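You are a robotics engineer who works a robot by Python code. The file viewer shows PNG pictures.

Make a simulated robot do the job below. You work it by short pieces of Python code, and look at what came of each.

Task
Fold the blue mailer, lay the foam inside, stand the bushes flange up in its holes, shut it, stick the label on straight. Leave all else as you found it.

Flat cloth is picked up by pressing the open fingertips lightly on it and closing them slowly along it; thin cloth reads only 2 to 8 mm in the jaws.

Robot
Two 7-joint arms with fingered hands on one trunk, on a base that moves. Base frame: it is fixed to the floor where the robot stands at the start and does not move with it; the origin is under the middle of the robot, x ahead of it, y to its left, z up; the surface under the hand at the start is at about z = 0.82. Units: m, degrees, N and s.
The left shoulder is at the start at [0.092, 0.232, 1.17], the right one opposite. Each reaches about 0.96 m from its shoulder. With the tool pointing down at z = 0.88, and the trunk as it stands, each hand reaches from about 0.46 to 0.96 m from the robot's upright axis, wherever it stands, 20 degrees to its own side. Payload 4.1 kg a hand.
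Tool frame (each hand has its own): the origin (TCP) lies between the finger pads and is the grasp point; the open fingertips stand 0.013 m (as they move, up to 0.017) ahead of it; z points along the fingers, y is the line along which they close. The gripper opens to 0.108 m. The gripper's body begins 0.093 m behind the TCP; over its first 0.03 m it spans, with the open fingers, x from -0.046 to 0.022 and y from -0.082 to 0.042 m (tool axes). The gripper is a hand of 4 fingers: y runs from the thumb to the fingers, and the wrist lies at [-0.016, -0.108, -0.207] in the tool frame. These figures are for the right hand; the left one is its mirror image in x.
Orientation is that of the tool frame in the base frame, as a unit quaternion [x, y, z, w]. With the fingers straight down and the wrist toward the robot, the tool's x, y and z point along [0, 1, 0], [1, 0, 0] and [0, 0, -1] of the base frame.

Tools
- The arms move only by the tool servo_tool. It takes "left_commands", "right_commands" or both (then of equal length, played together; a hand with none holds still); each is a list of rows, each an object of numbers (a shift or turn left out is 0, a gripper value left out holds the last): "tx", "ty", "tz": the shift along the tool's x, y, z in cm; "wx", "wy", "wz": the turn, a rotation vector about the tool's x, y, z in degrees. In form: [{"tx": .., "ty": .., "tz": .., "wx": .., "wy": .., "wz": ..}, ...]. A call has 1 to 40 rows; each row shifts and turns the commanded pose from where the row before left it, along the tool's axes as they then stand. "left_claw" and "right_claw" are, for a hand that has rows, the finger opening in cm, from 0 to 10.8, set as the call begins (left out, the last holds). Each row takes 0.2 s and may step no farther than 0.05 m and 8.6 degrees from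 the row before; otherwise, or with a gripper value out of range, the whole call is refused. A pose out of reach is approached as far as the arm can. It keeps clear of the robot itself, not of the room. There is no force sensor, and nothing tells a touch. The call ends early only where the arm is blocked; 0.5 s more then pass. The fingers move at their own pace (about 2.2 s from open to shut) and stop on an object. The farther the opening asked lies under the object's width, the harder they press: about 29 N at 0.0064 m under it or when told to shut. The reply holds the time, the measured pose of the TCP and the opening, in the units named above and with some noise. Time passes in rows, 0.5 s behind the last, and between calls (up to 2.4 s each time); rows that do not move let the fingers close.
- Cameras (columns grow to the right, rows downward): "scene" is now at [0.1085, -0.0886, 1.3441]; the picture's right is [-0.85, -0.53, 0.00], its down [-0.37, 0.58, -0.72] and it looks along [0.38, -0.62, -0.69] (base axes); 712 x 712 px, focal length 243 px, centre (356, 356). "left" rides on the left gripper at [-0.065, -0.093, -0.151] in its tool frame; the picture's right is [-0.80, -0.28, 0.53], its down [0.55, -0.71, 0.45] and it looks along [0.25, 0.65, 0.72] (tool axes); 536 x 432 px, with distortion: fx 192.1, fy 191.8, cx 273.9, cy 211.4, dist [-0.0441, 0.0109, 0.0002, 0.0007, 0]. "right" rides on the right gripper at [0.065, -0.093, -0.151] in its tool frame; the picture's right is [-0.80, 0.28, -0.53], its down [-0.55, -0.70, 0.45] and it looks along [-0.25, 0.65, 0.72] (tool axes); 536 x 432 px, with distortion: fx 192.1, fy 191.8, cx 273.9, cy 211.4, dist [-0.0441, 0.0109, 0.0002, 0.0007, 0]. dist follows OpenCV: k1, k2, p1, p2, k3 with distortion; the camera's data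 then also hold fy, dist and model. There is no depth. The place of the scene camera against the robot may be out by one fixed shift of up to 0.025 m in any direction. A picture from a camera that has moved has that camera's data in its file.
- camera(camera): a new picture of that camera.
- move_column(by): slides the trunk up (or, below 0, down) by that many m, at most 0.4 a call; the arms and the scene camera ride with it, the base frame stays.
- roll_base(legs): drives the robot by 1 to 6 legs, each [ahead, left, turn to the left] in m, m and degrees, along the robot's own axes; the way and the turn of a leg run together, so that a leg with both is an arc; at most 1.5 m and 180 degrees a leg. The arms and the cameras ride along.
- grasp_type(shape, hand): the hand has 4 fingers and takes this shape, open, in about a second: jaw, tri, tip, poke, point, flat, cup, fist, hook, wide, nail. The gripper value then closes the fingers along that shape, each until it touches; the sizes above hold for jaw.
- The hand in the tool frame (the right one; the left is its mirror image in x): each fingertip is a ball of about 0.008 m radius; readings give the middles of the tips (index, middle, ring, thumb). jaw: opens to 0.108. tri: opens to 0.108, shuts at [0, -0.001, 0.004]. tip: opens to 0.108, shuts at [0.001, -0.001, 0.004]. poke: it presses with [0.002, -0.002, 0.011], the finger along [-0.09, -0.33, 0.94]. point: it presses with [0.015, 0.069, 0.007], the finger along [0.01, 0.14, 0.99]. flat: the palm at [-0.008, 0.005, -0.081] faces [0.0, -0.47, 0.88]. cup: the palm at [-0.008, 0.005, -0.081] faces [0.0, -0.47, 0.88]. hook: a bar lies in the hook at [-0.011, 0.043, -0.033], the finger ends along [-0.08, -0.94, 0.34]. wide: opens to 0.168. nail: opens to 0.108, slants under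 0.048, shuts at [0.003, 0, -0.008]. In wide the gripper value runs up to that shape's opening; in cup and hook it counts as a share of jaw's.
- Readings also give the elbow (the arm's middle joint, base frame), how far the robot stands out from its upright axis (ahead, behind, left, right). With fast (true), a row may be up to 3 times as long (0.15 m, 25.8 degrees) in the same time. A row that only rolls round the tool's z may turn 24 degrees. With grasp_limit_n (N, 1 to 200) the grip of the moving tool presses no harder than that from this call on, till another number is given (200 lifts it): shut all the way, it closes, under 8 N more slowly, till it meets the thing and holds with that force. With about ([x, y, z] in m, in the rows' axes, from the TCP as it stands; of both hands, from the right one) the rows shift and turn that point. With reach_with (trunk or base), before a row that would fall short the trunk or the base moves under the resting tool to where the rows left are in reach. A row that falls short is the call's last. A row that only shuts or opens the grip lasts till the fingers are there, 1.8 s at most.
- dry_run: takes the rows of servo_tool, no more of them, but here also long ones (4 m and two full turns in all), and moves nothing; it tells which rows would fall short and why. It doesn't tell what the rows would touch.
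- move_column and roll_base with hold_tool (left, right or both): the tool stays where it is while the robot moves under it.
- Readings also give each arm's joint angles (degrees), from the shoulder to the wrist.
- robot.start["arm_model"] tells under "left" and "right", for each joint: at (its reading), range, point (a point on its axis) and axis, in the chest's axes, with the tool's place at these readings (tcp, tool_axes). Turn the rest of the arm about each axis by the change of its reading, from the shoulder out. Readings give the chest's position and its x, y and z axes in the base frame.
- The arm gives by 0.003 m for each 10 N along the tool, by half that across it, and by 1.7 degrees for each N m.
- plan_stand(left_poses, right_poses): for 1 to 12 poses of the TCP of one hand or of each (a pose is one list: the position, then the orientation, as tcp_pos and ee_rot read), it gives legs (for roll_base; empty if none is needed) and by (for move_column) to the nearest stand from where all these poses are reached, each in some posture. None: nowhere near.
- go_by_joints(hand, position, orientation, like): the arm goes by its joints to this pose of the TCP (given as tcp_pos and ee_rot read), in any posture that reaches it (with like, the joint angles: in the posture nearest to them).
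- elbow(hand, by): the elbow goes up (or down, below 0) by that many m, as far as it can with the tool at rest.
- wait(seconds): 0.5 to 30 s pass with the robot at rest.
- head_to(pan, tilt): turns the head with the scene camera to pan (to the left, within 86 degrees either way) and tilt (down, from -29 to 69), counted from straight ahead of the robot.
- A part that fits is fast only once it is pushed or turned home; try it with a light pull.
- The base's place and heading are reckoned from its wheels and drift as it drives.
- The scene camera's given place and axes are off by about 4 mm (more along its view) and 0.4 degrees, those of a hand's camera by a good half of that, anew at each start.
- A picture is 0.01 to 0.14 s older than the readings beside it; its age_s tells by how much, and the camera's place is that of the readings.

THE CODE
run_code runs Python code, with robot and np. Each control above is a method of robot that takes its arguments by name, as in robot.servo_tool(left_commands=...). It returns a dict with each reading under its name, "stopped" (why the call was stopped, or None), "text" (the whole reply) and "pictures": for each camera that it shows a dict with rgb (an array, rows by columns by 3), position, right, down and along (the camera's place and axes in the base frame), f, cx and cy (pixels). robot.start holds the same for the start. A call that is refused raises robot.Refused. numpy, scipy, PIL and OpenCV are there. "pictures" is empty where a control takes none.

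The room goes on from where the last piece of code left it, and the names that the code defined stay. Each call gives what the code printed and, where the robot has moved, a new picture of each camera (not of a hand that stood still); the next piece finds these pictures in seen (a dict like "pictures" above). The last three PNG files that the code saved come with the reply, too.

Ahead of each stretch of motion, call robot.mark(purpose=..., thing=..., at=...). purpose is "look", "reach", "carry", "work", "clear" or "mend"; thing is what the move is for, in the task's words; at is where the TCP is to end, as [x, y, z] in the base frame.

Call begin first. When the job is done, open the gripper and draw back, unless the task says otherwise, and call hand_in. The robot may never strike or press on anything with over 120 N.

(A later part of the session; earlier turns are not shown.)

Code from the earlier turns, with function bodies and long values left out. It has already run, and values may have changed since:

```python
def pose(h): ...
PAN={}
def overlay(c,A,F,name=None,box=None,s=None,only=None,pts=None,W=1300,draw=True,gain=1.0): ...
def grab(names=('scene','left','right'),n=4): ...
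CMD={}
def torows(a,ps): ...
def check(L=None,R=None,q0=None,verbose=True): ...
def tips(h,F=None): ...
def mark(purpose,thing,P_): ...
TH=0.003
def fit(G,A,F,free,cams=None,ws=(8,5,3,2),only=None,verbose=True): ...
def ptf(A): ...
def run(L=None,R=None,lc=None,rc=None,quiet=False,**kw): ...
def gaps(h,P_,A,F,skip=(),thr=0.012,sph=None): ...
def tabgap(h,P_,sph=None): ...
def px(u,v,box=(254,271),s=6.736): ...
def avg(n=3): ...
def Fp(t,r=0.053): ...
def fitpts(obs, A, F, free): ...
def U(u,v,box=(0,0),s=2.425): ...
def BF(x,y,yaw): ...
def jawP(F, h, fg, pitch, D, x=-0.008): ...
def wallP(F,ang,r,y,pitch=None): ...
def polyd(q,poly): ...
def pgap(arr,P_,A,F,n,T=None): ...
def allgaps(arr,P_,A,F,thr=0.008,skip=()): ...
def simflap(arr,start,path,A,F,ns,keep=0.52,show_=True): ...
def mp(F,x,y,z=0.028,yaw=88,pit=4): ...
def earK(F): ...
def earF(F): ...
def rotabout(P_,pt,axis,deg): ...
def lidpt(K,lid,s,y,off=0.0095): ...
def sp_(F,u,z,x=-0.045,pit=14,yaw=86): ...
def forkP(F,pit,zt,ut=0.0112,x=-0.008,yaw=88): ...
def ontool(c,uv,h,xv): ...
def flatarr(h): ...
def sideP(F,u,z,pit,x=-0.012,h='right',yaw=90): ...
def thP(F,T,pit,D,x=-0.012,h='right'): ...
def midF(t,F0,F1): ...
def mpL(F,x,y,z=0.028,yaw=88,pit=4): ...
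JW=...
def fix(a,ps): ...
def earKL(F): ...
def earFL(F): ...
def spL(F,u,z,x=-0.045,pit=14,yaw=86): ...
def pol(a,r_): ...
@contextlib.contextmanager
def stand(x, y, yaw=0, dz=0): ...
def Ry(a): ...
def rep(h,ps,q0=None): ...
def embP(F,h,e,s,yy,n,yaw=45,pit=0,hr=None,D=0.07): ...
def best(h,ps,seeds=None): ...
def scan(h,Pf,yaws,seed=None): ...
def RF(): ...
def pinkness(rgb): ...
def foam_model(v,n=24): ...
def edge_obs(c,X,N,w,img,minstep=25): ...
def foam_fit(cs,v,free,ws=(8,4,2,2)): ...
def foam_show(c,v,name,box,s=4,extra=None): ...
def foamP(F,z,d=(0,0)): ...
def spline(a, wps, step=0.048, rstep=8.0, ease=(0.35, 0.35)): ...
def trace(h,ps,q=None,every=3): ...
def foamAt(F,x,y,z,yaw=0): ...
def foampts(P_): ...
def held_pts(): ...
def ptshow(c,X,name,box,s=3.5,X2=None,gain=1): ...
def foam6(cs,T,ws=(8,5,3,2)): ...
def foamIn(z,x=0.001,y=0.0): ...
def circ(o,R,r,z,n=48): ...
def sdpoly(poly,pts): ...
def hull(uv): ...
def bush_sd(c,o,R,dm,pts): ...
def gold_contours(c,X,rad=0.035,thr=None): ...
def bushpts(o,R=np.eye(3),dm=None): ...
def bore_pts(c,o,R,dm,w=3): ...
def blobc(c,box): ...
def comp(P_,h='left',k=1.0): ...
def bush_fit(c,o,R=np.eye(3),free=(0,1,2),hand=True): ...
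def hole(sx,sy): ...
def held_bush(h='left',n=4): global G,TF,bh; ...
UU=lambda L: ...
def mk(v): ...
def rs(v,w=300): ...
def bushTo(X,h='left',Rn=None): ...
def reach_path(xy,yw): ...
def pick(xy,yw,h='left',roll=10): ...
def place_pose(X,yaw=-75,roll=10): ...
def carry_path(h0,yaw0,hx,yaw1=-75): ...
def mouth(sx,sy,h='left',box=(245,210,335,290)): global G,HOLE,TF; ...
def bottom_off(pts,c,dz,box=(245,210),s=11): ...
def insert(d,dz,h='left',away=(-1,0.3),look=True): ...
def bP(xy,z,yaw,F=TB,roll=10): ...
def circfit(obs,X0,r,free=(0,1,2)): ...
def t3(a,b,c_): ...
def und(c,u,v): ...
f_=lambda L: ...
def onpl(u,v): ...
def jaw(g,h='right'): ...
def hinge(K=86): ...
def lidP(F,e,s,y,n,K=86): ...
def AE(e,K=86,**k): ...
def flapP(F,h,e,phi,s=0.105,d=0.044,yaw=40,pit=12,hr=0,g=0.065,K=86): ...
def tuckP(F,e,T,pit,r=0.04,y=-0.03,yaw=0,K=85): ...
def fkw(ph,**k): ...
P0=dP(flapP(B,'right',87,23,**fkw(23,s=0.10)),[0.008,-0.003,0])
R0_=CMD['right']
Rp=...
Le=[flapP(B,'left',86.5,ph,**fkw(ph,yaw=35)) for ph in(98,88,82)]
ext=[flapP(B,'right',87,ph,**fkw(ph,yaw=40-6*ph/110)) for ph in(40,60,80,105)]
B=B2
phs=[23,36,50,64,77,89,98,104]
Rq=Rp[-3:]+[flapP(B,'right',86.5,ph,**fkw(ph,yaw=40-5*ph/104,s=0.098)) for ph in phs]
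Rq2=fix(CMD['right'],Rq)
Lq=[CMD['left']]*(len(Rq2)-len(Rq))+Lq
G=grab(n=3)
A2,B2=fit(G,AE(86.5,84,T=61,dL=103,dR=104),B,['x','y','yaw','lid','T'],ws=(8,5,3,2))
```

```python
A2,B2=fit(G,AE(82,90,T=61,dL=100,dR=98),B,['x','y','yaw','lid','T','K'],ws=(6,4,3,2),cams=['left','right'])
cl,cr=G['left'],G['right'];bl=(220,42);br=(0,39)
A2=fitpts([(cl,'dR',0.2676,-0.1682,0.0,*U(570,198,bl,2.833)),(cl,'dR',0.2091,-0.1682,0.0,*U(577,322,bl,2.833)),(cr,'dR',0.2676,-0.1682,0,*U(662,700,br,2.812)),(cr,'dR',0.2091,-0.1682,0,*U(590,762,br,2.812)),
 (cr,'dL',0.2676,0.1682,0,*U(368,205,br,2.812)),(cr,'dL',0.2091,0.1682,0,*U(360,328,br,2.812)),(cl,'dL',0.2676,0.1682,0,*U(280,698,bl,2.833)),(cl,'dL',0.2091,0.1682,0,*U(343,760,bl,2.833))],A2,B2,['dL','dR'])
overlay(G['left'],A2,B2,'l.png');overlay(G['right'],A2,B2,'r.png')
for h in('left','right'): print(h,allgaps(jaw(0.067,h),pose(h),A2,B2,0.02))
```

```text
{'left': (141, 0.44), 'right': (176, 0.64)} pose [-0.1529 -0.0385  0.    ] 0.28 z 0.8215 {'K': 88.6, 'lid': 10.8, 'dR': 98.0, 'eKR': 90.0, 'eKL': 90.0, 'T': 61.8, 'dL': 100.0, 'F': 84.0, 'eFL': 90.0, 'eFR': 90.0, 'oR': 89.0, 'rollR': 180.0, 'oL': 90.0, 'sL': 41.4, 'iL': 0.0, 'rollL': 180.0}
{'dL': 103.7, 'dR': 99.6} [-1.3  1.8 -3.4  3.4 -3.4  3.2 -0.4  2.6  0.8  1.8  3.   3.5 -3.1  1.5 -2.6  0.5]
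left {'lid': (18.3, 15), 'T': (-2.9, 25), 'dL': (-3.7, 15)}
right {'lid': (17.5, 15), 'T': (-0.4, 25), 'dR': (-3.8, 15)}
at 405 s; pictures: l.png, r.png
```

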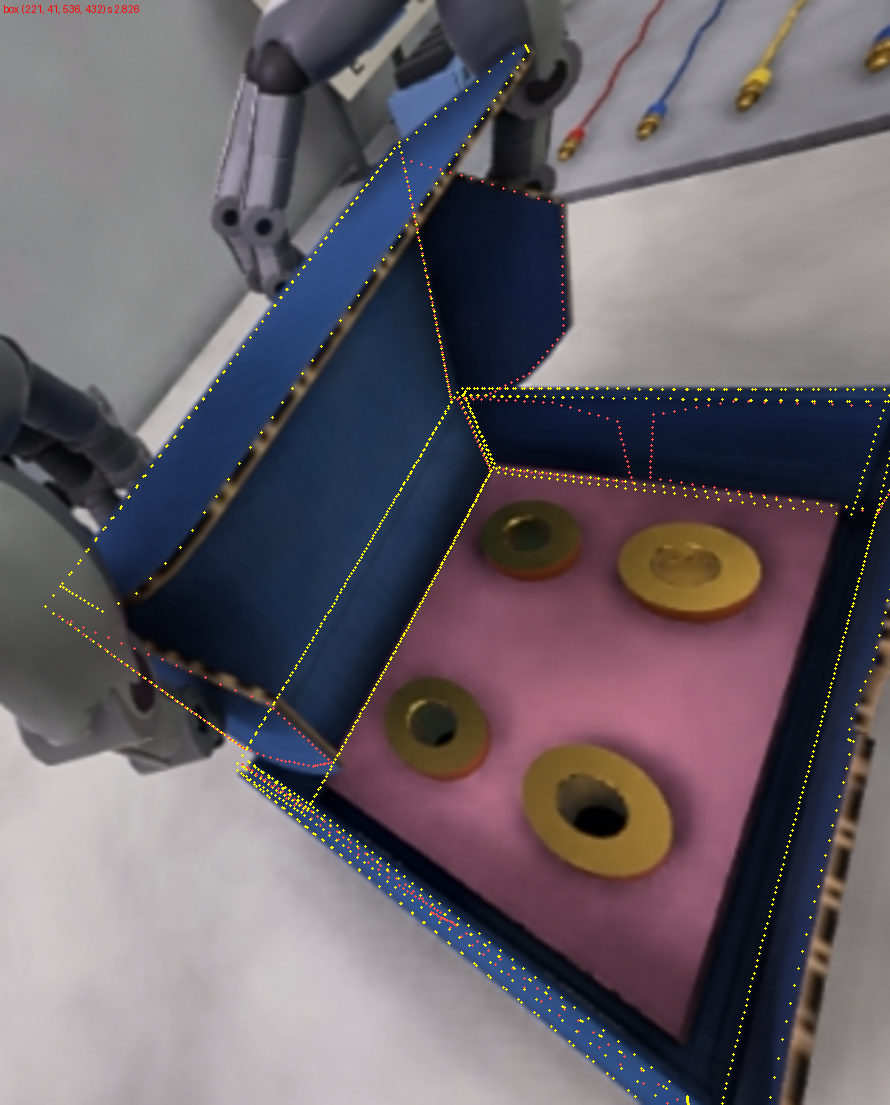

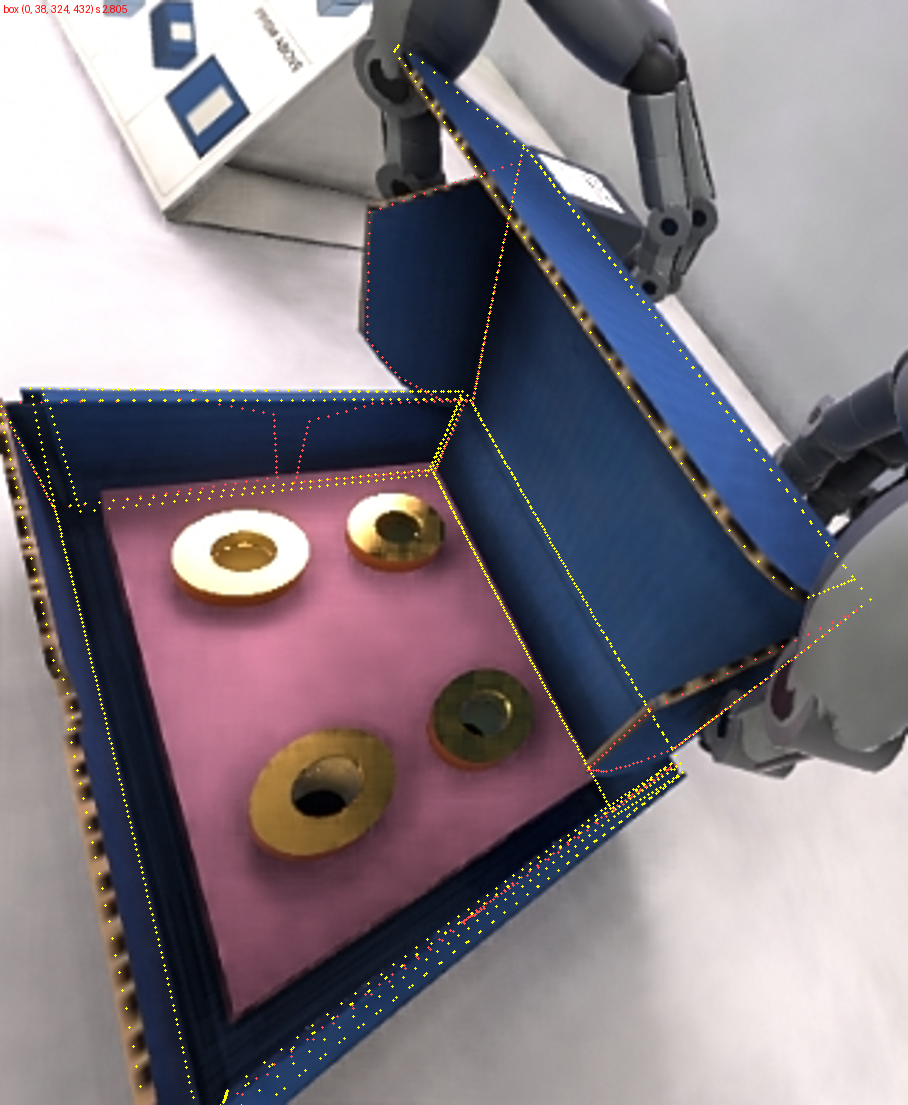

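```python
A,B=A2,B2
for n,p in PAN.items(): print(n,{k:(np.round(v,4).tolist() if hasattr(v,'shape') else v) for k,v in p.items()})
print(TH,JW.shape);print(np.round(jaw(0.066,'right'),3))
G=grab()
overlay(G['scene'],A,B,'s.png');overlay(G['left'],A,B,'l.png',box=(0,0,536,432));overlay(G['right'],A,B,'r.png',box=(0,0,536,432))
```

```text
base {'par': None, 'hp': None, 'hd': None, 'poly': [[-0.0763, -0.1197, 0.0015], [-0.0763, 0.1197, 0.0015], [0.0763, 0.1197, 0.0015], [0.0763, -0.1197, 0.0015]]}
F {'par': 'base', 'hp': [-0.0763, 0.0, 0.0015], 'hd': [0.0, 1.0, 0.0], 'poly': [[-0.0763, 0.1172, 0.0015], [-0.1439, 0.1172, 0.0015], [-0.1439, 0.0111, 0.0015], [-0.1364, 0.0081, 0.0015], [-0.1333, 0.0, 0.0015], [-0.1364, -0.0081, 0.0015], [-0.1439, -0.0111, 0.0015], [-0.1439, -0.1172, 0.0015], [-0.0763, -0.1172, 0.0015]]}
K {'par': 'base', 'hp': [0.0763, 0.0, 0.0015], 'hd': [0.0, -1.0, 0.0], 'poly': [[0.0763, 0.1172, 0.0015], [0.1459, 0.1172, 0.0015], [0.1459, -0.1172, 0.0015], [0.0763, -0.1172, 0.0015]]}
eFL {'par': 'F', 'hp': [0.0, 0.1162, 0.0015], 'hd': [1.0, 0.0, 0.0], 'poly': [[-0.0793, 0.1162, 0.0015], [-0.0793, 0.1889, 0.0015], [-0.1268, 0.1889, 0.0015], [-0.1394, 0.1636, 0.0015], [-0.1424, 0.1162, 0.0015]]}
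eKL {'par': 'K', 'hp': [0.0, 0.1162, 0.0015], 'hd': [1.0, 0.0, 0.0], 'poly': [[0.0793, 0.1162, 0.0015], [0.0793, 0.1889, 0.0015], [0.1268, 0.1889, 0.0015], [0.1394, 0.1636, 0.0015], [0.1424, 0.1162, 0.0015]]}
oL {'par': 'base', 'hp': [0.0, 0.1197, 0.0015], 'hd': [1.0, 0.0, 0.0], 'poly': [[-0.0763, 0.1197, 0.0015], [-0.0763, 0.1894, 0.0015], [0.0763, 0.1894, 0.0015], [0.0763, 0.1197, 0.0015]]}
sL {'par': 'oL', 'hp': [0.0, 0.1894, 0.0015], 'hd': [1.0, 0.0, 0.0], 'poly': [[-0.0737, 0.1894, 0.0015], [-0.0737, 0.1954, 0.0015], [0.0737, 0.1954, 0.0015], [0.0737, 0.1894, 0.0015]]}
iL {'par': 'sL', 'hp': [0.0, 0.1954, 0.0015], 'hd': [1.0, 0.0, 0.0], 'poly': [[-0.0732, 0.1954, 0.0015], [-0.0702, 0.2626, 0.0015], [0.0702, 0.2626, 0.0015], [0.0732, 0.1954, 0.0015]]}
eFR {'par': 'F', 'hp': [0.0, -0.1162, 0.0015], 'hd': [-1.0, 0.0, 0.0], 'poly': [[-0.0793, -0.1162, 0.0015], [-0.0793, -0.1889, 0.0015], [-0.1268, -0.1889, 0.0015], [-0.1394, -0.1636, 0.0015], [-0.1424, -0.1162, 0.0015]]}
eKR {'par': 'K', 'hp': [0.0, -0.1162, 0.0015], 'hd': [-1.0, 0.0, 0.0], 'poly': [[0.0793, -0.1162, 0.0015], [0.0793, -0.1889, 0.0015], [0.1268, -0.1889, 0.0015], [0.1394, -0.1636, 0.0015], [0.1424, -0.1162, 0.0015]]}
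oR {'par': 'base', 'hp': [0.0, -0.1197, 0.0015], 'hd': [-1.0, 0.0, 0.0], 'poly': [[-0.0763, -0.1197, 0.0015], [-0.0763, -0.1894, 0.0015], [0.0763, -0.1894, 0.0015], [0.0763, -0.1197, 0.0015]]}
sR {'par': 'oR', 'hp': [0.0, -0.1894, 0.0015], 'hd': [-1.0, 0.0, 0.0], 'poly': [[-0.0737, -0.1894, 0.0015], [-0.0737, -0.1954, 0.0015], [0.0737, -0.1954, 0.0015], [0.0737, -0.1894, 0.0015]]}
iR {'par': 'sR', 'hp': [0.0, -0.1954, 0.0015], 'hd': [-1.0, 0.0, 0.0], 'poly': [[-0.0732, -0.1954, 0.0015], [-0.0702, -0.2626, 0.0015], [0.0702, -0.2626, 0.0015], [0.0732, -0.1954, 0.0015]]}
lid {'par': 'K', 'hp': [0.1459, 0.0, 0.0015], 'hd': [0.0, -1.0, 0.0], 'poly': [[0.1459, 0.1101, 0.0015], [0.2955, 0.1101, 0.0015], [0.2955, -0.1101, 0.0015], [0.1459, -0.1101, 0.0015]]}
T {'par': 'lid', 'hp': [0.2955, 0.0, 0.0015], 'hd': [0.0, -1.0, 0.0], 'poly': [[0.2955, 0.103, 0.0015], [0.3419, 0.103, 0.0015], [0.352, 0.097, 0.0015], [0.3571, 0.0859, 0.0015], [0.3571, -0.0859, 0.0015], [0.352, -0.097, 0.0015], [0.3419, -0.103, 0.0015], [0.2955, -0.103, 0.0015]]}
dL {'par': 'lid', 'hp': [0.0, 0.1101, 0.0015], 'hd': [1.0, 0.0, 0.0], 'poly': [[0.1475, 0.1101, 0.0015], [0.1576, 0.1303, 0.0015], [0.1818, 0.1535, 0.0015], [0.2091, 0.1682, 0.0015], [0.2676, 0.1682, 0.0015], [0.2889, 0.1101, 0.0015]]}
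dR {'par': 'lid', 'hp': [0.0, -0.1101, 0.0015], 'hd': [-1.0, 0.0, 0.0], 'poly': [[0.1475, -0.1101, 0.0015], [0.1576, -0.1303, 0.0015], [0.1818, -0.1535, 0.0015], [0.2091, -0.1682, 0.0015], [0.2676, -0.1682, 0.0015], [0.2889, -0.1101, 0.0015]]}
0.003 (23, 4)
[[-0.028  0.041  0.004  0.008]
 [-0.028  0.05  -0.014  0.009]
 [-0.028  0.057 -0.038  0.01 ]
 [-0.028  0.046 -0.061  0.01 ]
 [-0.028  0.036 -0.084  0.013]
 [-0.01   0.041  0.004  0.008]
 [-0.01   0.05  -0.014  0.009]
 [-0.01   0.057 -0.038  0.01 ]
 [-0.01   0.046 -0.061  0.01 ]
 [-0.01   0.036 -0.084  0.013]
 [ 0.009  0.041  0.004  0.008]
 [ 0.009  0.05  -0.014  0.009]
 [ 0.009  0.057 -0.038  0.01 ]
 [ 0.009  0.046 -0.061  0.01 ]
 [ 0.009  0.036 -0.084  0.013]
 [-0.004 -0.04   0.002  0.009]
 [-0.003 -0.045 -0.016  0.01 ]
 [-0.002 -0.045 -0.046  0.012]
 [ 0.    -0.035 -0.08   0.02 ]
 [-0.013  0.    -0.11   0.035]
 [-0.016 -0.05  -0.14   0.034]
 [-0.016 -0.108 -0.207  0.055]
 [ 0.07  -0.097 -0.16   0.024]
 [-0.003 -0.043 -0.007  0.01 ]
 [-0.002 -0.045 -0.031  0.011]
 [-0.001 -0.04  -0.063  0.016]]
at 405 s; pictures: s.png, l.png, r.png
```

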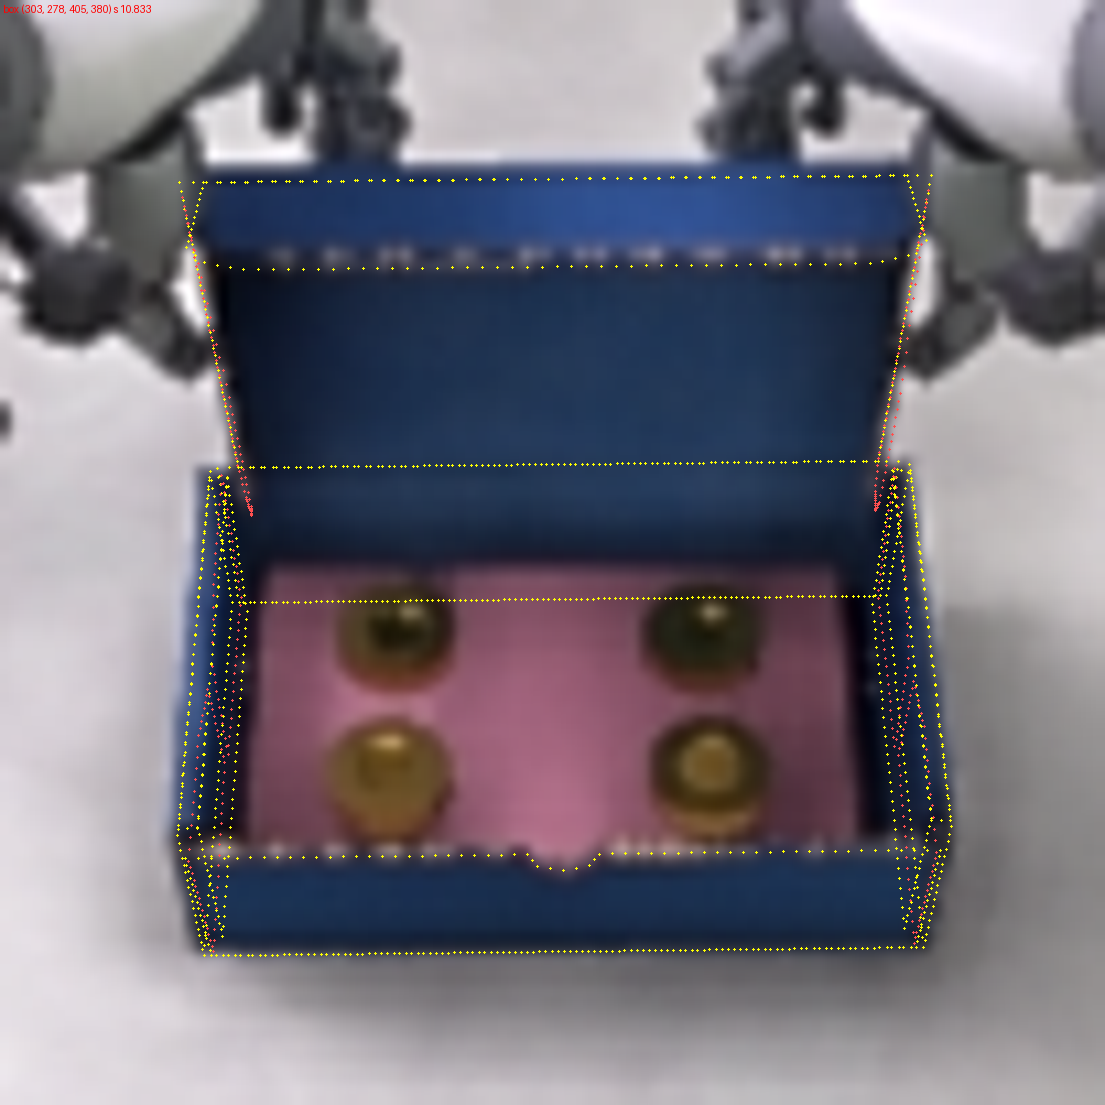

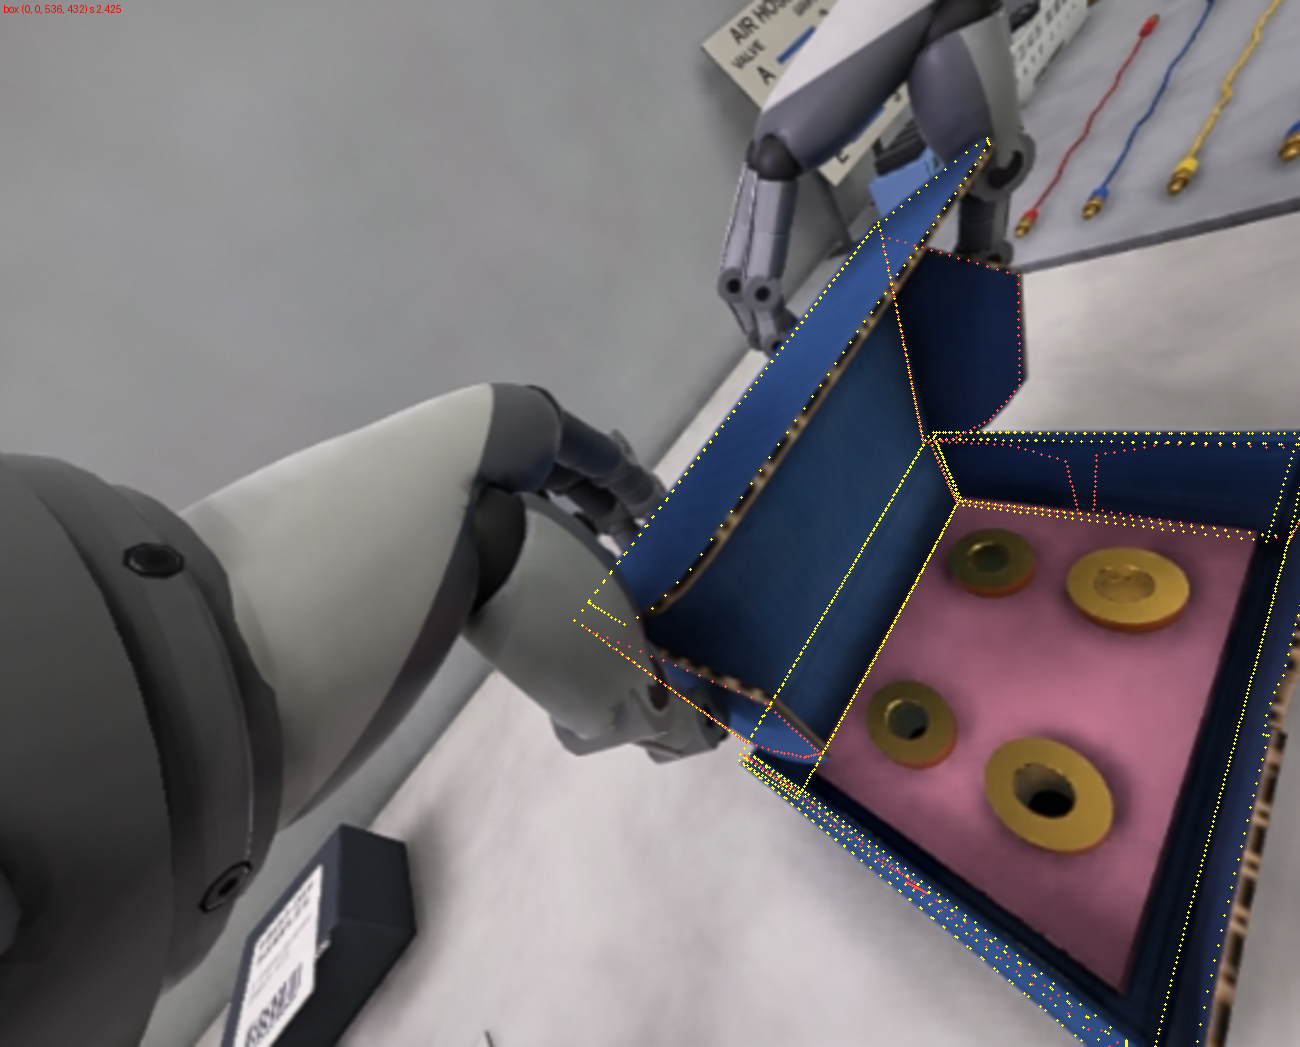

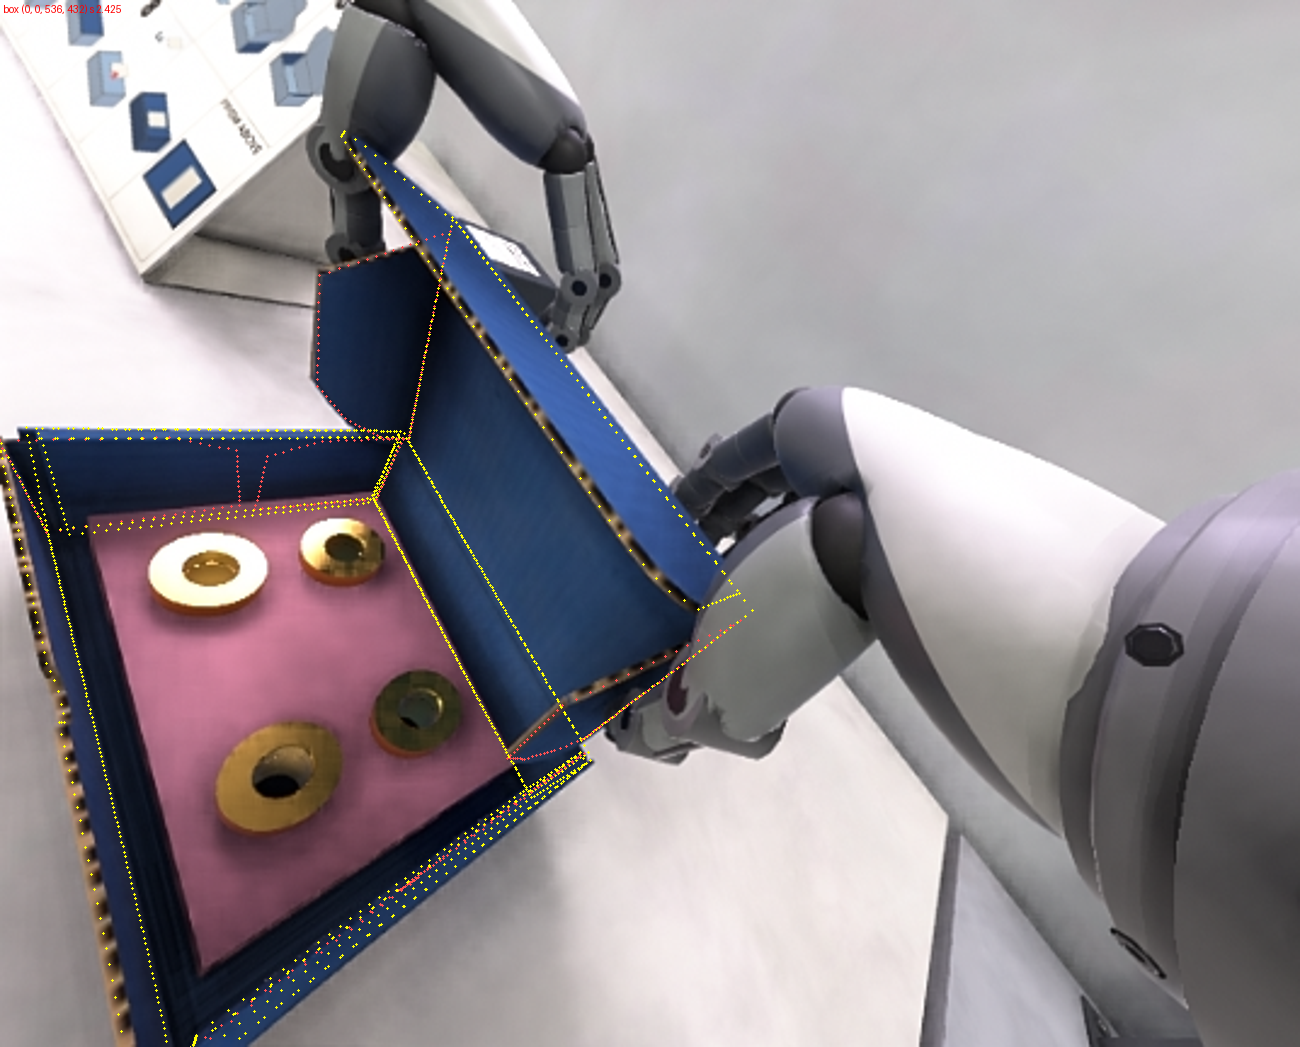

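```python
for h in('left','right'):
    print(h,allgaps(jaw(0.066,h),pose(h),A,B,thr=0.025),tips(h).round(3).tolist())
KK=89.5
def lowP(h,e,ph=100,s=0.105,d=0.040,yaw=36,pit=15,hr=0,g=0.066): return flapP(B,h,e,ph,s=s,d=d,yaw=yaw,pit=pit,hr=hr,g=g,K=KK)
for e,kw in[(81,dict(s=0.10,d=0.028,ph=102)),(74,dict(s=0.10,d=0.042,hr=-6)),(66,dict(s=0.102,d=0.042,hr=-12)),(55,dict(s=0.105,d=0.040,hr=-20)),(45,dict(s=0.108,d=0.038,hr=-26)),(36,dict(s=0.11,d=0.035,hr=-30))]:
    P=lowP('right',e,**kw);AA=AE(e,KK,dL=kw.get('ph',100),dR=kw.get('ph',100))
    print(e,B.l(P[0]).round(3),allgaps(jaw(0.066,'right'),P,AA,B,thr=0.025))
```

```text
left {'lid': (18.0, 15), 'T': (-3.0, 25), 'dL': (-4.1, 15)} [[0.091, 0.056, 0.189], [0.101, 0.069, 0.188], [0.111, 0.084, 0.192], [0.032, 0.111, 0.166]]
right {'lid': (17.1, 15), 'T': (-0.5, 25), 'dR': (-4.2, 15)} [[0.091, -0.056, 0.186], [0.102, -0.072, 0.187], [0.112, -0.086, 0.19], [0.034, -0.115, 0.164]]
81 [ 0.061 -0.088  0.178] {'lid': (19.0, 15), 'T': (0.7, 18), 'dR': (-1.0, 15)}
74 [ 0.036 -0.087  0.171] {'lid': (6.7, 10), 'T': (-2.1, 18), 'dR': (-1.0, 15)}
66 [ 0.022 -0.087  0.165] {'lid': (7.0, 10), 'T': (-1.2, 18), 'dR': (-1.0, 15)}
55 [ 0.006 -0.087  0.156] {'lid': (9.3, 10), 'T': (-0.4, 25), 'dR': (-1.0, 15)}
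45 [-0.007 -0.087  0.144] {'lid': (11.4, 10), 'T': (0.6, 25), 'dR': (-1.0, 15)}
36 [-0.015 -0.088  0.132] {'sR': (24.8, 15), 'iR': (24.8, 15), 'lid': (14.1, 10), 'T': (3.0, 25), 'dR': (-1.0, 15)}
at 405 s; pictures: none, as the robot has not moved
```

```python
from scipy.optimize import brentq
def lowD(h,e,ph=100,**kw):
    AA=AE(e,KK,dL=ph,dR=ph);arr=jaw(kw.get('g',0.066),h)[:15]
    d=brentq(lambda d:pgap(arr,lowP(h,e,ph,d=d,**kw),AA,B,'lid')[0]+0.0005,0.02,0.0525) if pgap(arr,lowP(h,e,ph,d=0.0525,**kw),AA,B,'lid')[0]<-0.0005 else 0.0525
    return lowP(h,e,ph,d=d,**kw),d,AA
for yaw,pit in[(42,15),(45,15),(45,10),(48,12)]:
  print(yaw,pit)
  for e,kw in[(74,dict(s=0.098,hr=-6)),(66,dict(s=0.098,hr=-13)),(55,dict(s=0.10,hr=-22)),(45,dict(s=0.103,hr=-30)),(36,dict(s=0.106,hr=-36))]:
    P,d,AA=lowD('right',e,yaw=yaw,pit=pit,**kw)
    print(' ',e,round(d,4),B.l(P[0]).round(3),allgaps(jaw(0.066,'right'),P,AA,B,thr=0.02))
```

```text
42 15
  74 0.0431 [ 0.032 -0.084  0.169] {'lid': (-0.5, 10), 'T': (-2.0, 18), 'dR': (-1.0, 15)}
  66 0.0433 [ 0.019 -0.084  0.161] {'lid': (-0.5, 10), 'T': (-2.2, 18), 'dR': (-1.0, 15)}
  55 0.0436 [ 0.003 -0.084  0.149] {'lid': (-0.5, 10), 'T': (-1.4, 18), 'dR': (-1.0, 15)}
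  45 0.0438 [-0.011 -0.084  0.137] {'lid': (-0.5, 10), 'T': (0.4, 18), 'dR': (-1.0, 15)}
  36 0.044 [-0.022 -0.083  0.123] {'eFR': (17.6, 15), 'oR': (16.9, 15), 'sR': (15.4, 15), 'iR': (15.4, 15), 'lid': (-0.5, 10), 'T': (0.4, 25), 'dR': (-1.0, 15)}
45 15
  74 0.0398 [ 0.034 -0.083  0.169] {'lid': (-0.5, 10), 'T': (-1.1, 18), 'dR': (-1.0, 15)}
  66 0.0399 [ 0.021 -0.083  0.162] {'lid': (-0.5, 10), 'T': (-1.1, 18), 'dR': (-1.0, 15)}
  55 0.0403 [ 0.004 -0.083  0.151] {'lid': (-0.5, 10), 'T': (0.1, 18), 'dR': (-1.0, 15)}
  45 0.0405 [-0.01  -0.083  0.138] {'lid': (-0.5, 10), 'T': (1.9, 25), 'dR': (-1.0, 15)}
  36 0.0408 [-0.021 -0.083  0.125] {'oR': (19.1, 15), 'sR': (17.9, 15), 'iR': (17.9, 15), 'lid': (-0.5, 10), 'T': (1.7, 25), 'dR': (-1.0, 15)}
45 10
  74 0.0395 [ 0.035 -0.082  0.166] {'lid': (-0.5, 10), 'T': (-4.4, 18), 'dR': (-1.0, 15)}
  66 0.0396 [ 0.023 -0.082  0.159] {'lid': (-0.5, 10), 'T': (-4.0, 18), 'dR': (-1.0, 15)}
  55 0.0397 [ 0.006 -0.082  0.148] {'lid': (-0.5, 10), 'T': (-2.1, 18), 'dR': (-1.0, 15)}
  45 0.0397 [-0.007 -0.082  0.136] {'lid': (-0.5, 10), 'T': (-2.1, 25), 'dR': (-1.0, 15)}
  36 0.0396 [-0.018 -0.082  0.123] {'sR': (18.8, 15), 'iR': (18.8, 15), 'lid': (-0.5, 10), 'T': (-1.5, 25), 'dR': (-1.0, 15)}
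48 12
  74 0.0362 [ 0.036 -0.082  0.168] {'lid': (-0.5, 10), 'T': (-1.4, 18), 'dR': (-1.0, 15)}
  66 0.0363 [ 0.023 -0.082  0.161] {'lid': (-0.5, 10), 'T': (-1.1, 18), 'dR': (-1.0, 15)}
  55 0.0365 [ 0.007 -0.082  0.15 ] {'lid': (-0.5, 10), 'T': (0.6, 18), 'dR': (-1.0, 15)}
  45 0.0366 [-0.008 -0.082  0.138] {'lid': (-0.5, 10), 'T': (0.6, 25), 'dR': (-1.0, 15)}
  36 0.0367 [-0.018 -0.082  0.125] {'lid': (-0.5, 10), 'T': (1.2, 25), 'dR': (-1.0, 15)}
at 405 s; pictures: none, as the robot has not moved
```

```python
def lowK(e): return dict(s=np.interp(e,[36,74],[0.105,0.098]),hr=np.interp(e,[36,74],[-36,-6]),yaw=44,pit=20)
for e in(74,66,55,45,36):
    P,d,AA=lowD('right',e,**lowK(e));print(e,round(d,4),B.l(P[0]).round(3),allgaps(jaw(0.066,'right'),P,AA,B,thr=0.02))
PL={h:[lowD(h,e,**lowK(e))[0] for e in(74,70,66,62,58,54,50,46,42,38,36)] for h in('left','right')}
Ls=spline(CMD['left'],PL['left'],step=0.012,rstep=4);Rs=spline(CMD['right'],PL['right'],step=0.012,rstep=4)
print(len(Ls),len(Rs));q=check(Ls,Rs);trace('left',Ls);trace('right',Rs)
```

```text
74 0.0406 [ 0.032 -0.084  0.172] {'lid': (-0.5, 10), 'T': (3.4, 18), 'dR': (-1.0, 15)}
66 0.0411 [ 0.018 -0.084  0.166] {'lid': (-0.5, 10), 'T': (3.5, 18), 'dR': (-1.0, 15)}
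55 0.0418 [ 0.001 -0.084  0.154] {'lid': (-0.5, 10), 'T': (4.0, 18), 'dR': (-1.0, 15)}
45 0.0422 [-0.013 -0.084  0.14 ] {'lid': (-0.5, 10), 'T': (4.8, 18), 'dR': (-1.0, 15)}
36 0.0426 [-0.024 -0.084  0.125] {'eFR': (18.1, 15), 'oR': (17.3, 15), 'sR': (15.9, 15), 'iR': (15.9, 15), 'lid': (-0.5, 10), 'T': (5.1, 25), 'dR': (-1.0, 15)}
13 13
left n 13 err 0.000 margin 43 card 0.219 wall 0.410 table 0.133 q [  8.  22. -36.  94. -19.  -3.  18.]
right n 13 err 0.000 margin 43 card 0.413 wall 0.408 table 0.098 q [  9.  20. -29.  86. -60.   9.  57.]
arm-arm 0.096 at 0
0 [-0.1   0.05  0.18] e 0.000 mg 47 [0.22  0.41  0.239] elbow [-0.47  0.39  0.35] [ 44.  40. -58.  97.  28. -40.  37.]
3 [-0.12  0.05  0.17] e 0.000 mg 45 [0.219 0.444 0.229] elbow [-0.49  0.41  0.34] [ 39.  42. -58.  99.  24. -30.  33.]
6 [-0.14  0.05  0.16] e 0.000 mg 43 [0.234 0.481 0.199] elbow [-0.55  0.4   0.28] [ 27.  38. -51. 101.   6. -24.  30.]
9 [-0.17  0.05  0.14] e 0.000 mg 46 [0.243 0.513 0.158] elbow [-0.62  0.37  0.22] [ 15.  30. -43.  98. -11. -14.  24.]
12 [-0.18  0.05  0.12] e 0.000 mg 45 [0.244 0.532 0.133] elbow [-0.66  0.33  0.19] [  8.  22. -36.  94. -19.  -3.  18.]
0 [-0.09 -0.12  0.18] e 0.000 mg 49 [0.413 0.408 0.238] elbow [-0.41 -0.47  0.48] [ 68.  48. -98.  90.   4. -19.  88.]
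3 [-0.12 -0.12  0.17] e 0.000 mg 53 [0.415 0.444 0.213] elbow [-0.45 -0.5   0.43] [ 56.  50. -86.  91. -10. -14.  84.]
6 [-0.14 -0.12  0.16] e 0.000 mg 51 [0.418 0.48  0.169] elbow [-0.51 -0.51  0.35] [ 40.  47. -70.  93. -28. -16.  79.]
9 [-0.16 -0.12  0.14] e 0.000 mg 54 [0.421 0.512 0.123] elbow [-0.59 -0.47  0.26] [ 21.  36. -49.  90. -50.  -7.  72.]
12 [-0.18 -0.12  0.12] e 0.000 mg 43 [0.422 0.53  0.098] elbow [-0.67 -0.39  0.19] [  9.  20. -29.  86. -60.   9.  57.]
at 405 s; pictures: none, as the robot has not moved
```

```python
Ls=spline(CMD['left'],[comp(p,'left') for p in PL['left'][:3]],step=0.012,rstep=4);Rs=spline(CMD['right'],[comp(p,'right') for p in PL['right'][:3]],step=0.012,rstep=4)
mark('work','lid of the mailer',Rs[-1]);run(Ls,Rs)
G=grab();A,B=fit(G,AE(66,KK,dL=100,dR=100),B,['x','y','yaw','K','lid','T','dL','dR'],cams=['left','right'])
overlay(G['scene'],A,B,'s.png');overlay(G['left'],A,B,'l.png',box=(160,30,536,432),gain=1.4);overlay(G['right'],A,B,'r.png',box=(0,30,376,432),gain=1.2)
```

```text
left jaw gap 0.0657 tcp [0.0178 0.0842 0.1659] err mm [ 1.   0.7 -0.1] rot [ 0.  -0.2  0.4] q [32, 40, -54, 101, 13, -26, 31] card 0.228
right jaw gap 0.0619 tcp [ 0.0179 -0.0812  0.1651] err mm [ 0.3  0.1 -0.9] rot [ 0.  -0.2 -0.1] q [47, 48, -77, 93, -23, -16, 82] card 0.413
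{'left': (193, 1.22), 'right': (214, 0.36)} pose [-0.1561 -0.039   0.    ] 0.25 z 0.8215 {'K': 89.6, 'lid': 24.0, 'dR': 104.7, 'eKR': 90.0, 'eKL': 90.0, 'T': 60.7, 'dL': 95.6, 'F': 84.0, 'eFL': 90.0, 'eFR': 90.0, 'oR': 89.0, 'rollR': 180.0, 'oL': 90.0, 'sL': 41.4, 'iL': 0.0, 'rollL': 180.0}
at 407 s; pictures: scene, right, left, s.png, l.png, r.png
```

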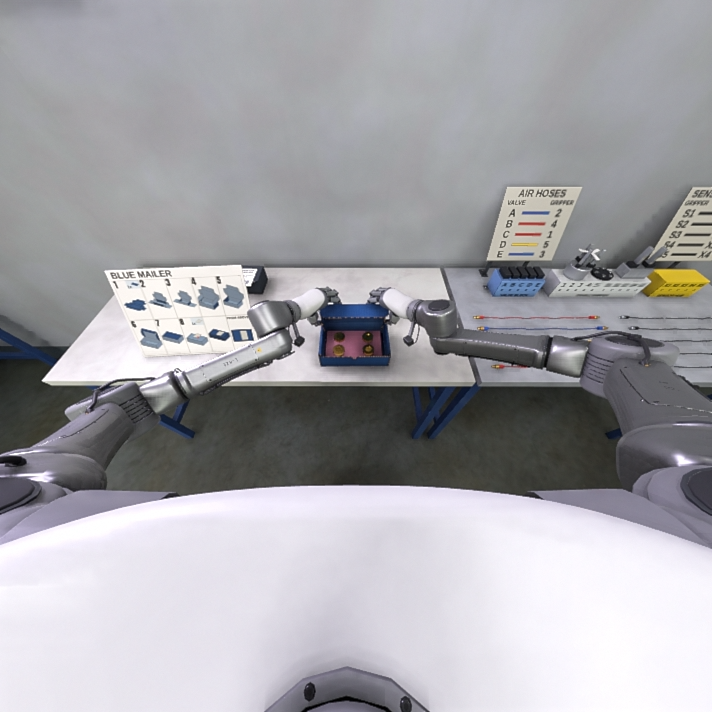

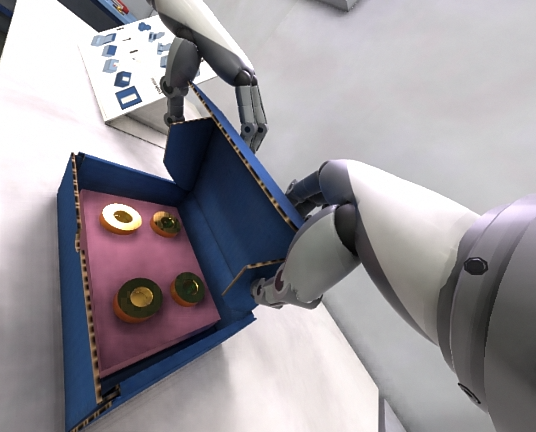

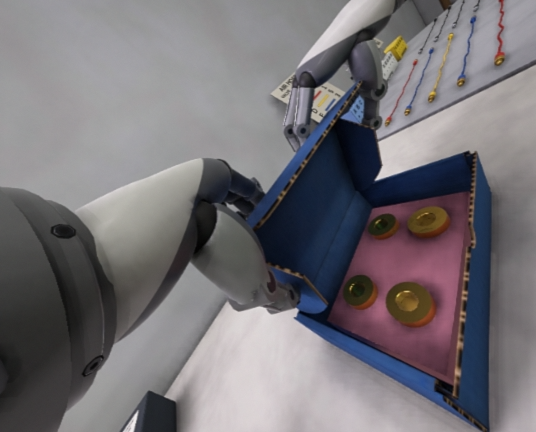

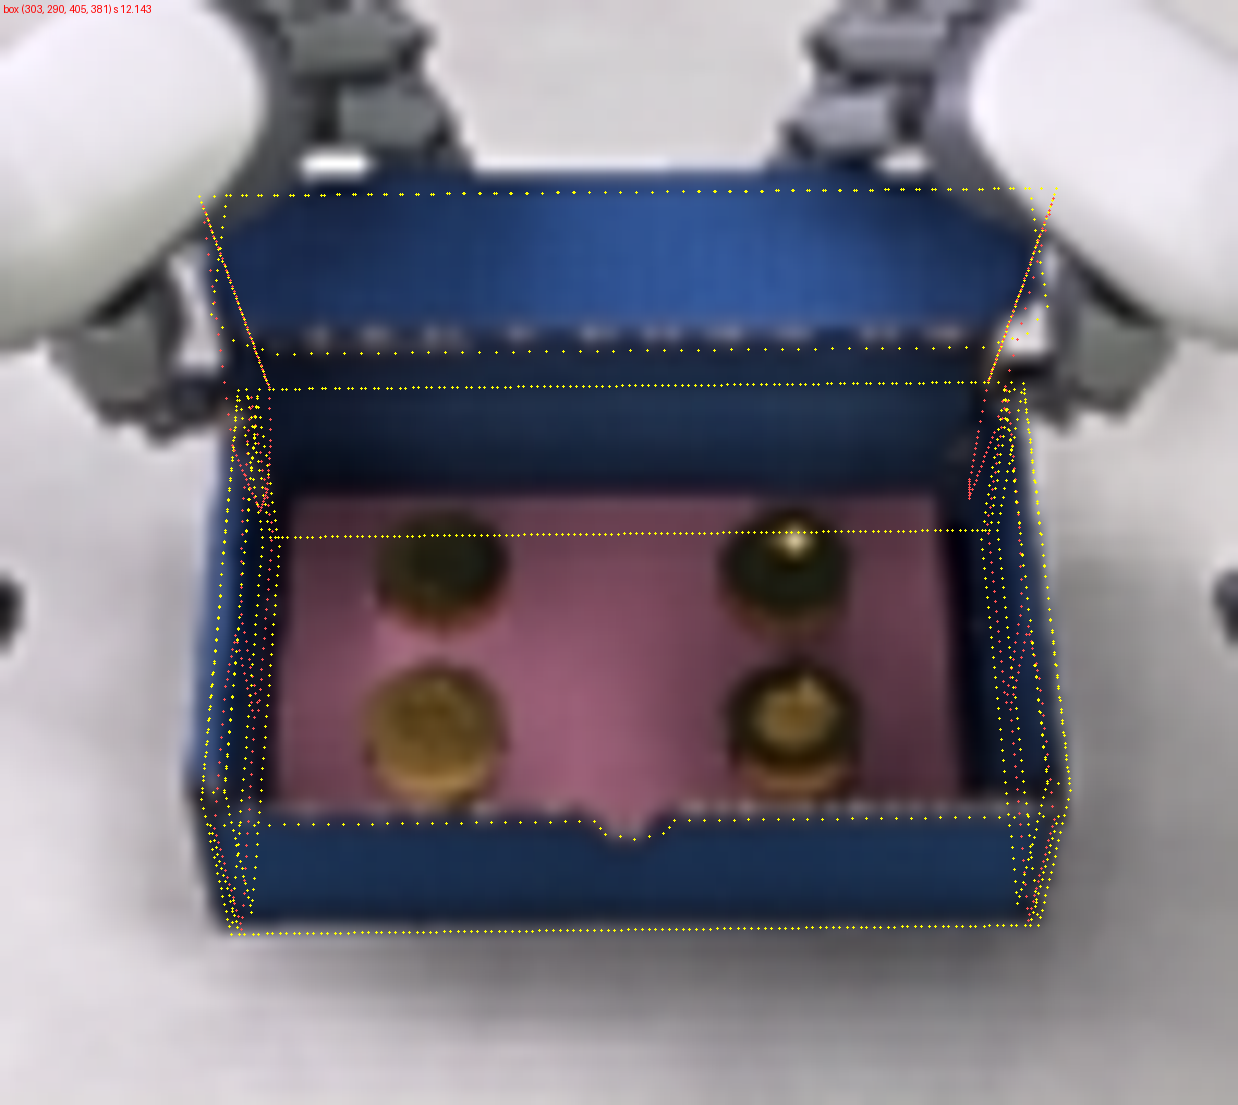

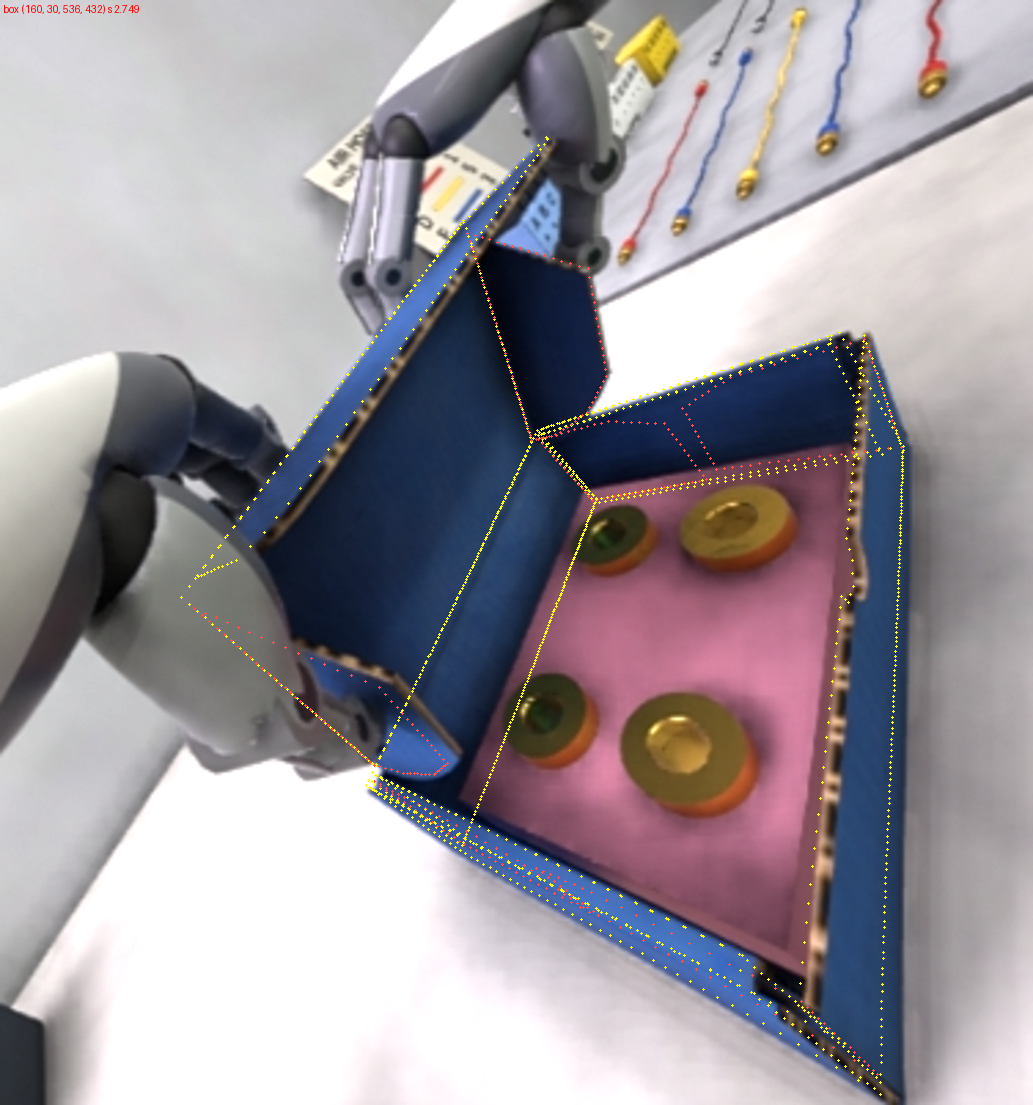

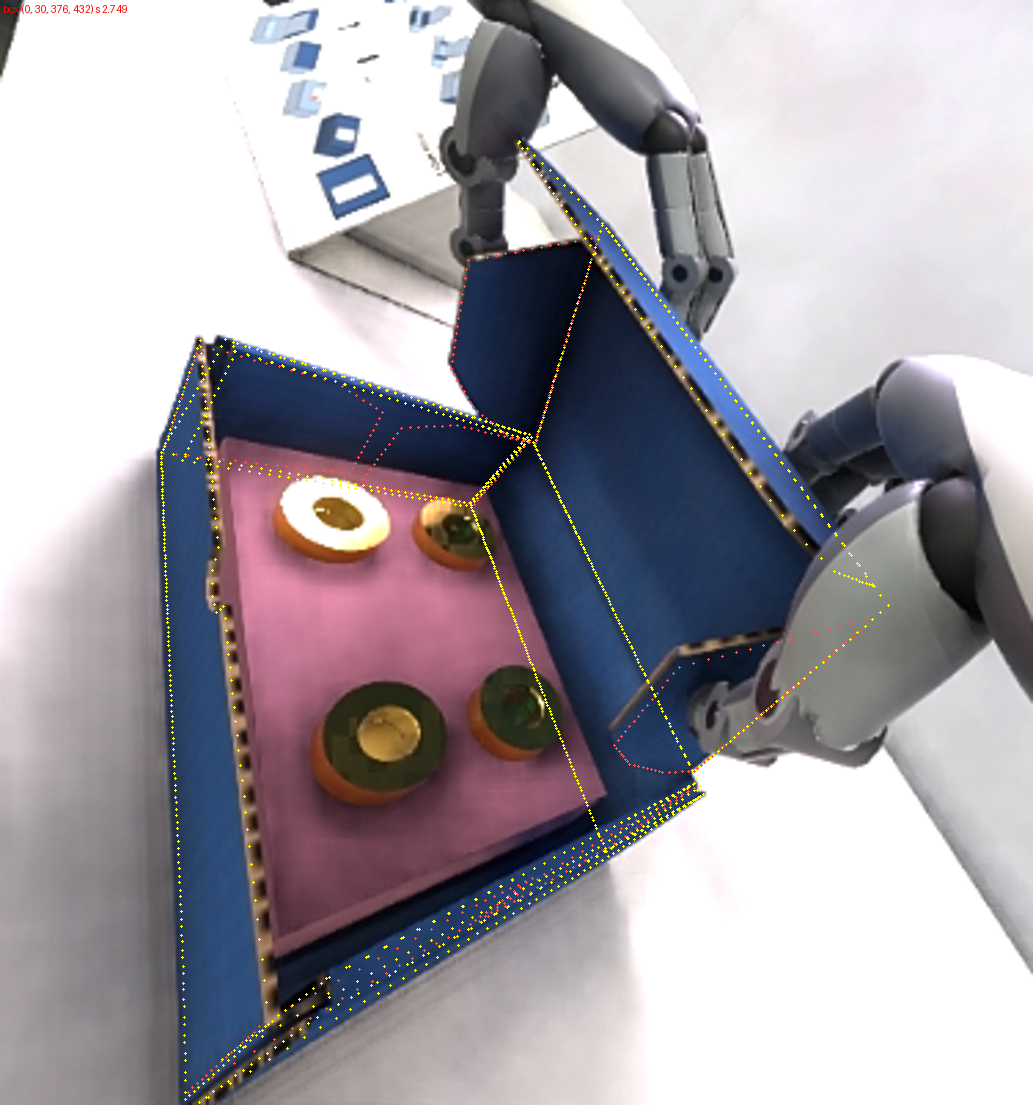

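```python
A.update(dL=102,dR=106)
Ls=spline(CMD['left'],[comp(p,'left') for p in PL['left'][3:]],step=0.012,rstep=4);Rs=spline(CMD['right'],[comp(p,'right') for p in PL['right'][3:]],step=0.012,rstep=4)
mark('work','lid of the mailer',Rs[-1]);run(Ls,Rs)
G=grab();A,B=fit(G,AE(36,KK,dL=102,dR=105),B,['x','y','yaw','K','lid','T'],cams=['left','right'])
overlay(G['scene'],A,B,'s.png');overlay(G['left'],A,B,'l.png',box=(160,30,536,432),gain=1.4);overlay(G['right'],A,B,'r.png',box=(0,30,376,432),gain=1.2)
```

```text
left jaw gap 0.0523 tcp [-0.0212  0.0828  0.1255] err mm [ 0.1 -0.6  0.4] rot [ 0.2 -0.1 -0.1] q [9, 22, -36, 94, -17, -3, 16] card 0.243
right jaw gap 0.0628 tcp [-0.0209 -0.0823  0.1256] err mm [-0.3  1.1 -0.2] rot [ 0.1 -0.1  0.2] q [9, 20, -28, 86, -63, 9, 60] card 0.421
{'left': (182, 0.52), 'right': (183, 0.37)} pose [-0.1579 -0.0393  0.    ] 0.48 z 0.8215 {'K': 89.1, 'lid': 55.3, 'dR': 105.0, 'eKR': 90.0, 'eKL': 90.0, 'T': 61.1, 'dL': 102.0, 'F': 84.0, 'eFL': 90.0, 'eFR': 90.0, 'oR': 89.0, 'rollR': 180.0, 'oL': 90.0, 'sL': 41.4, 'iL': 0.0, 'rollL': 180.0}
at 410 s; pictures: scene, right, left, s.png, l.png, r.png
```

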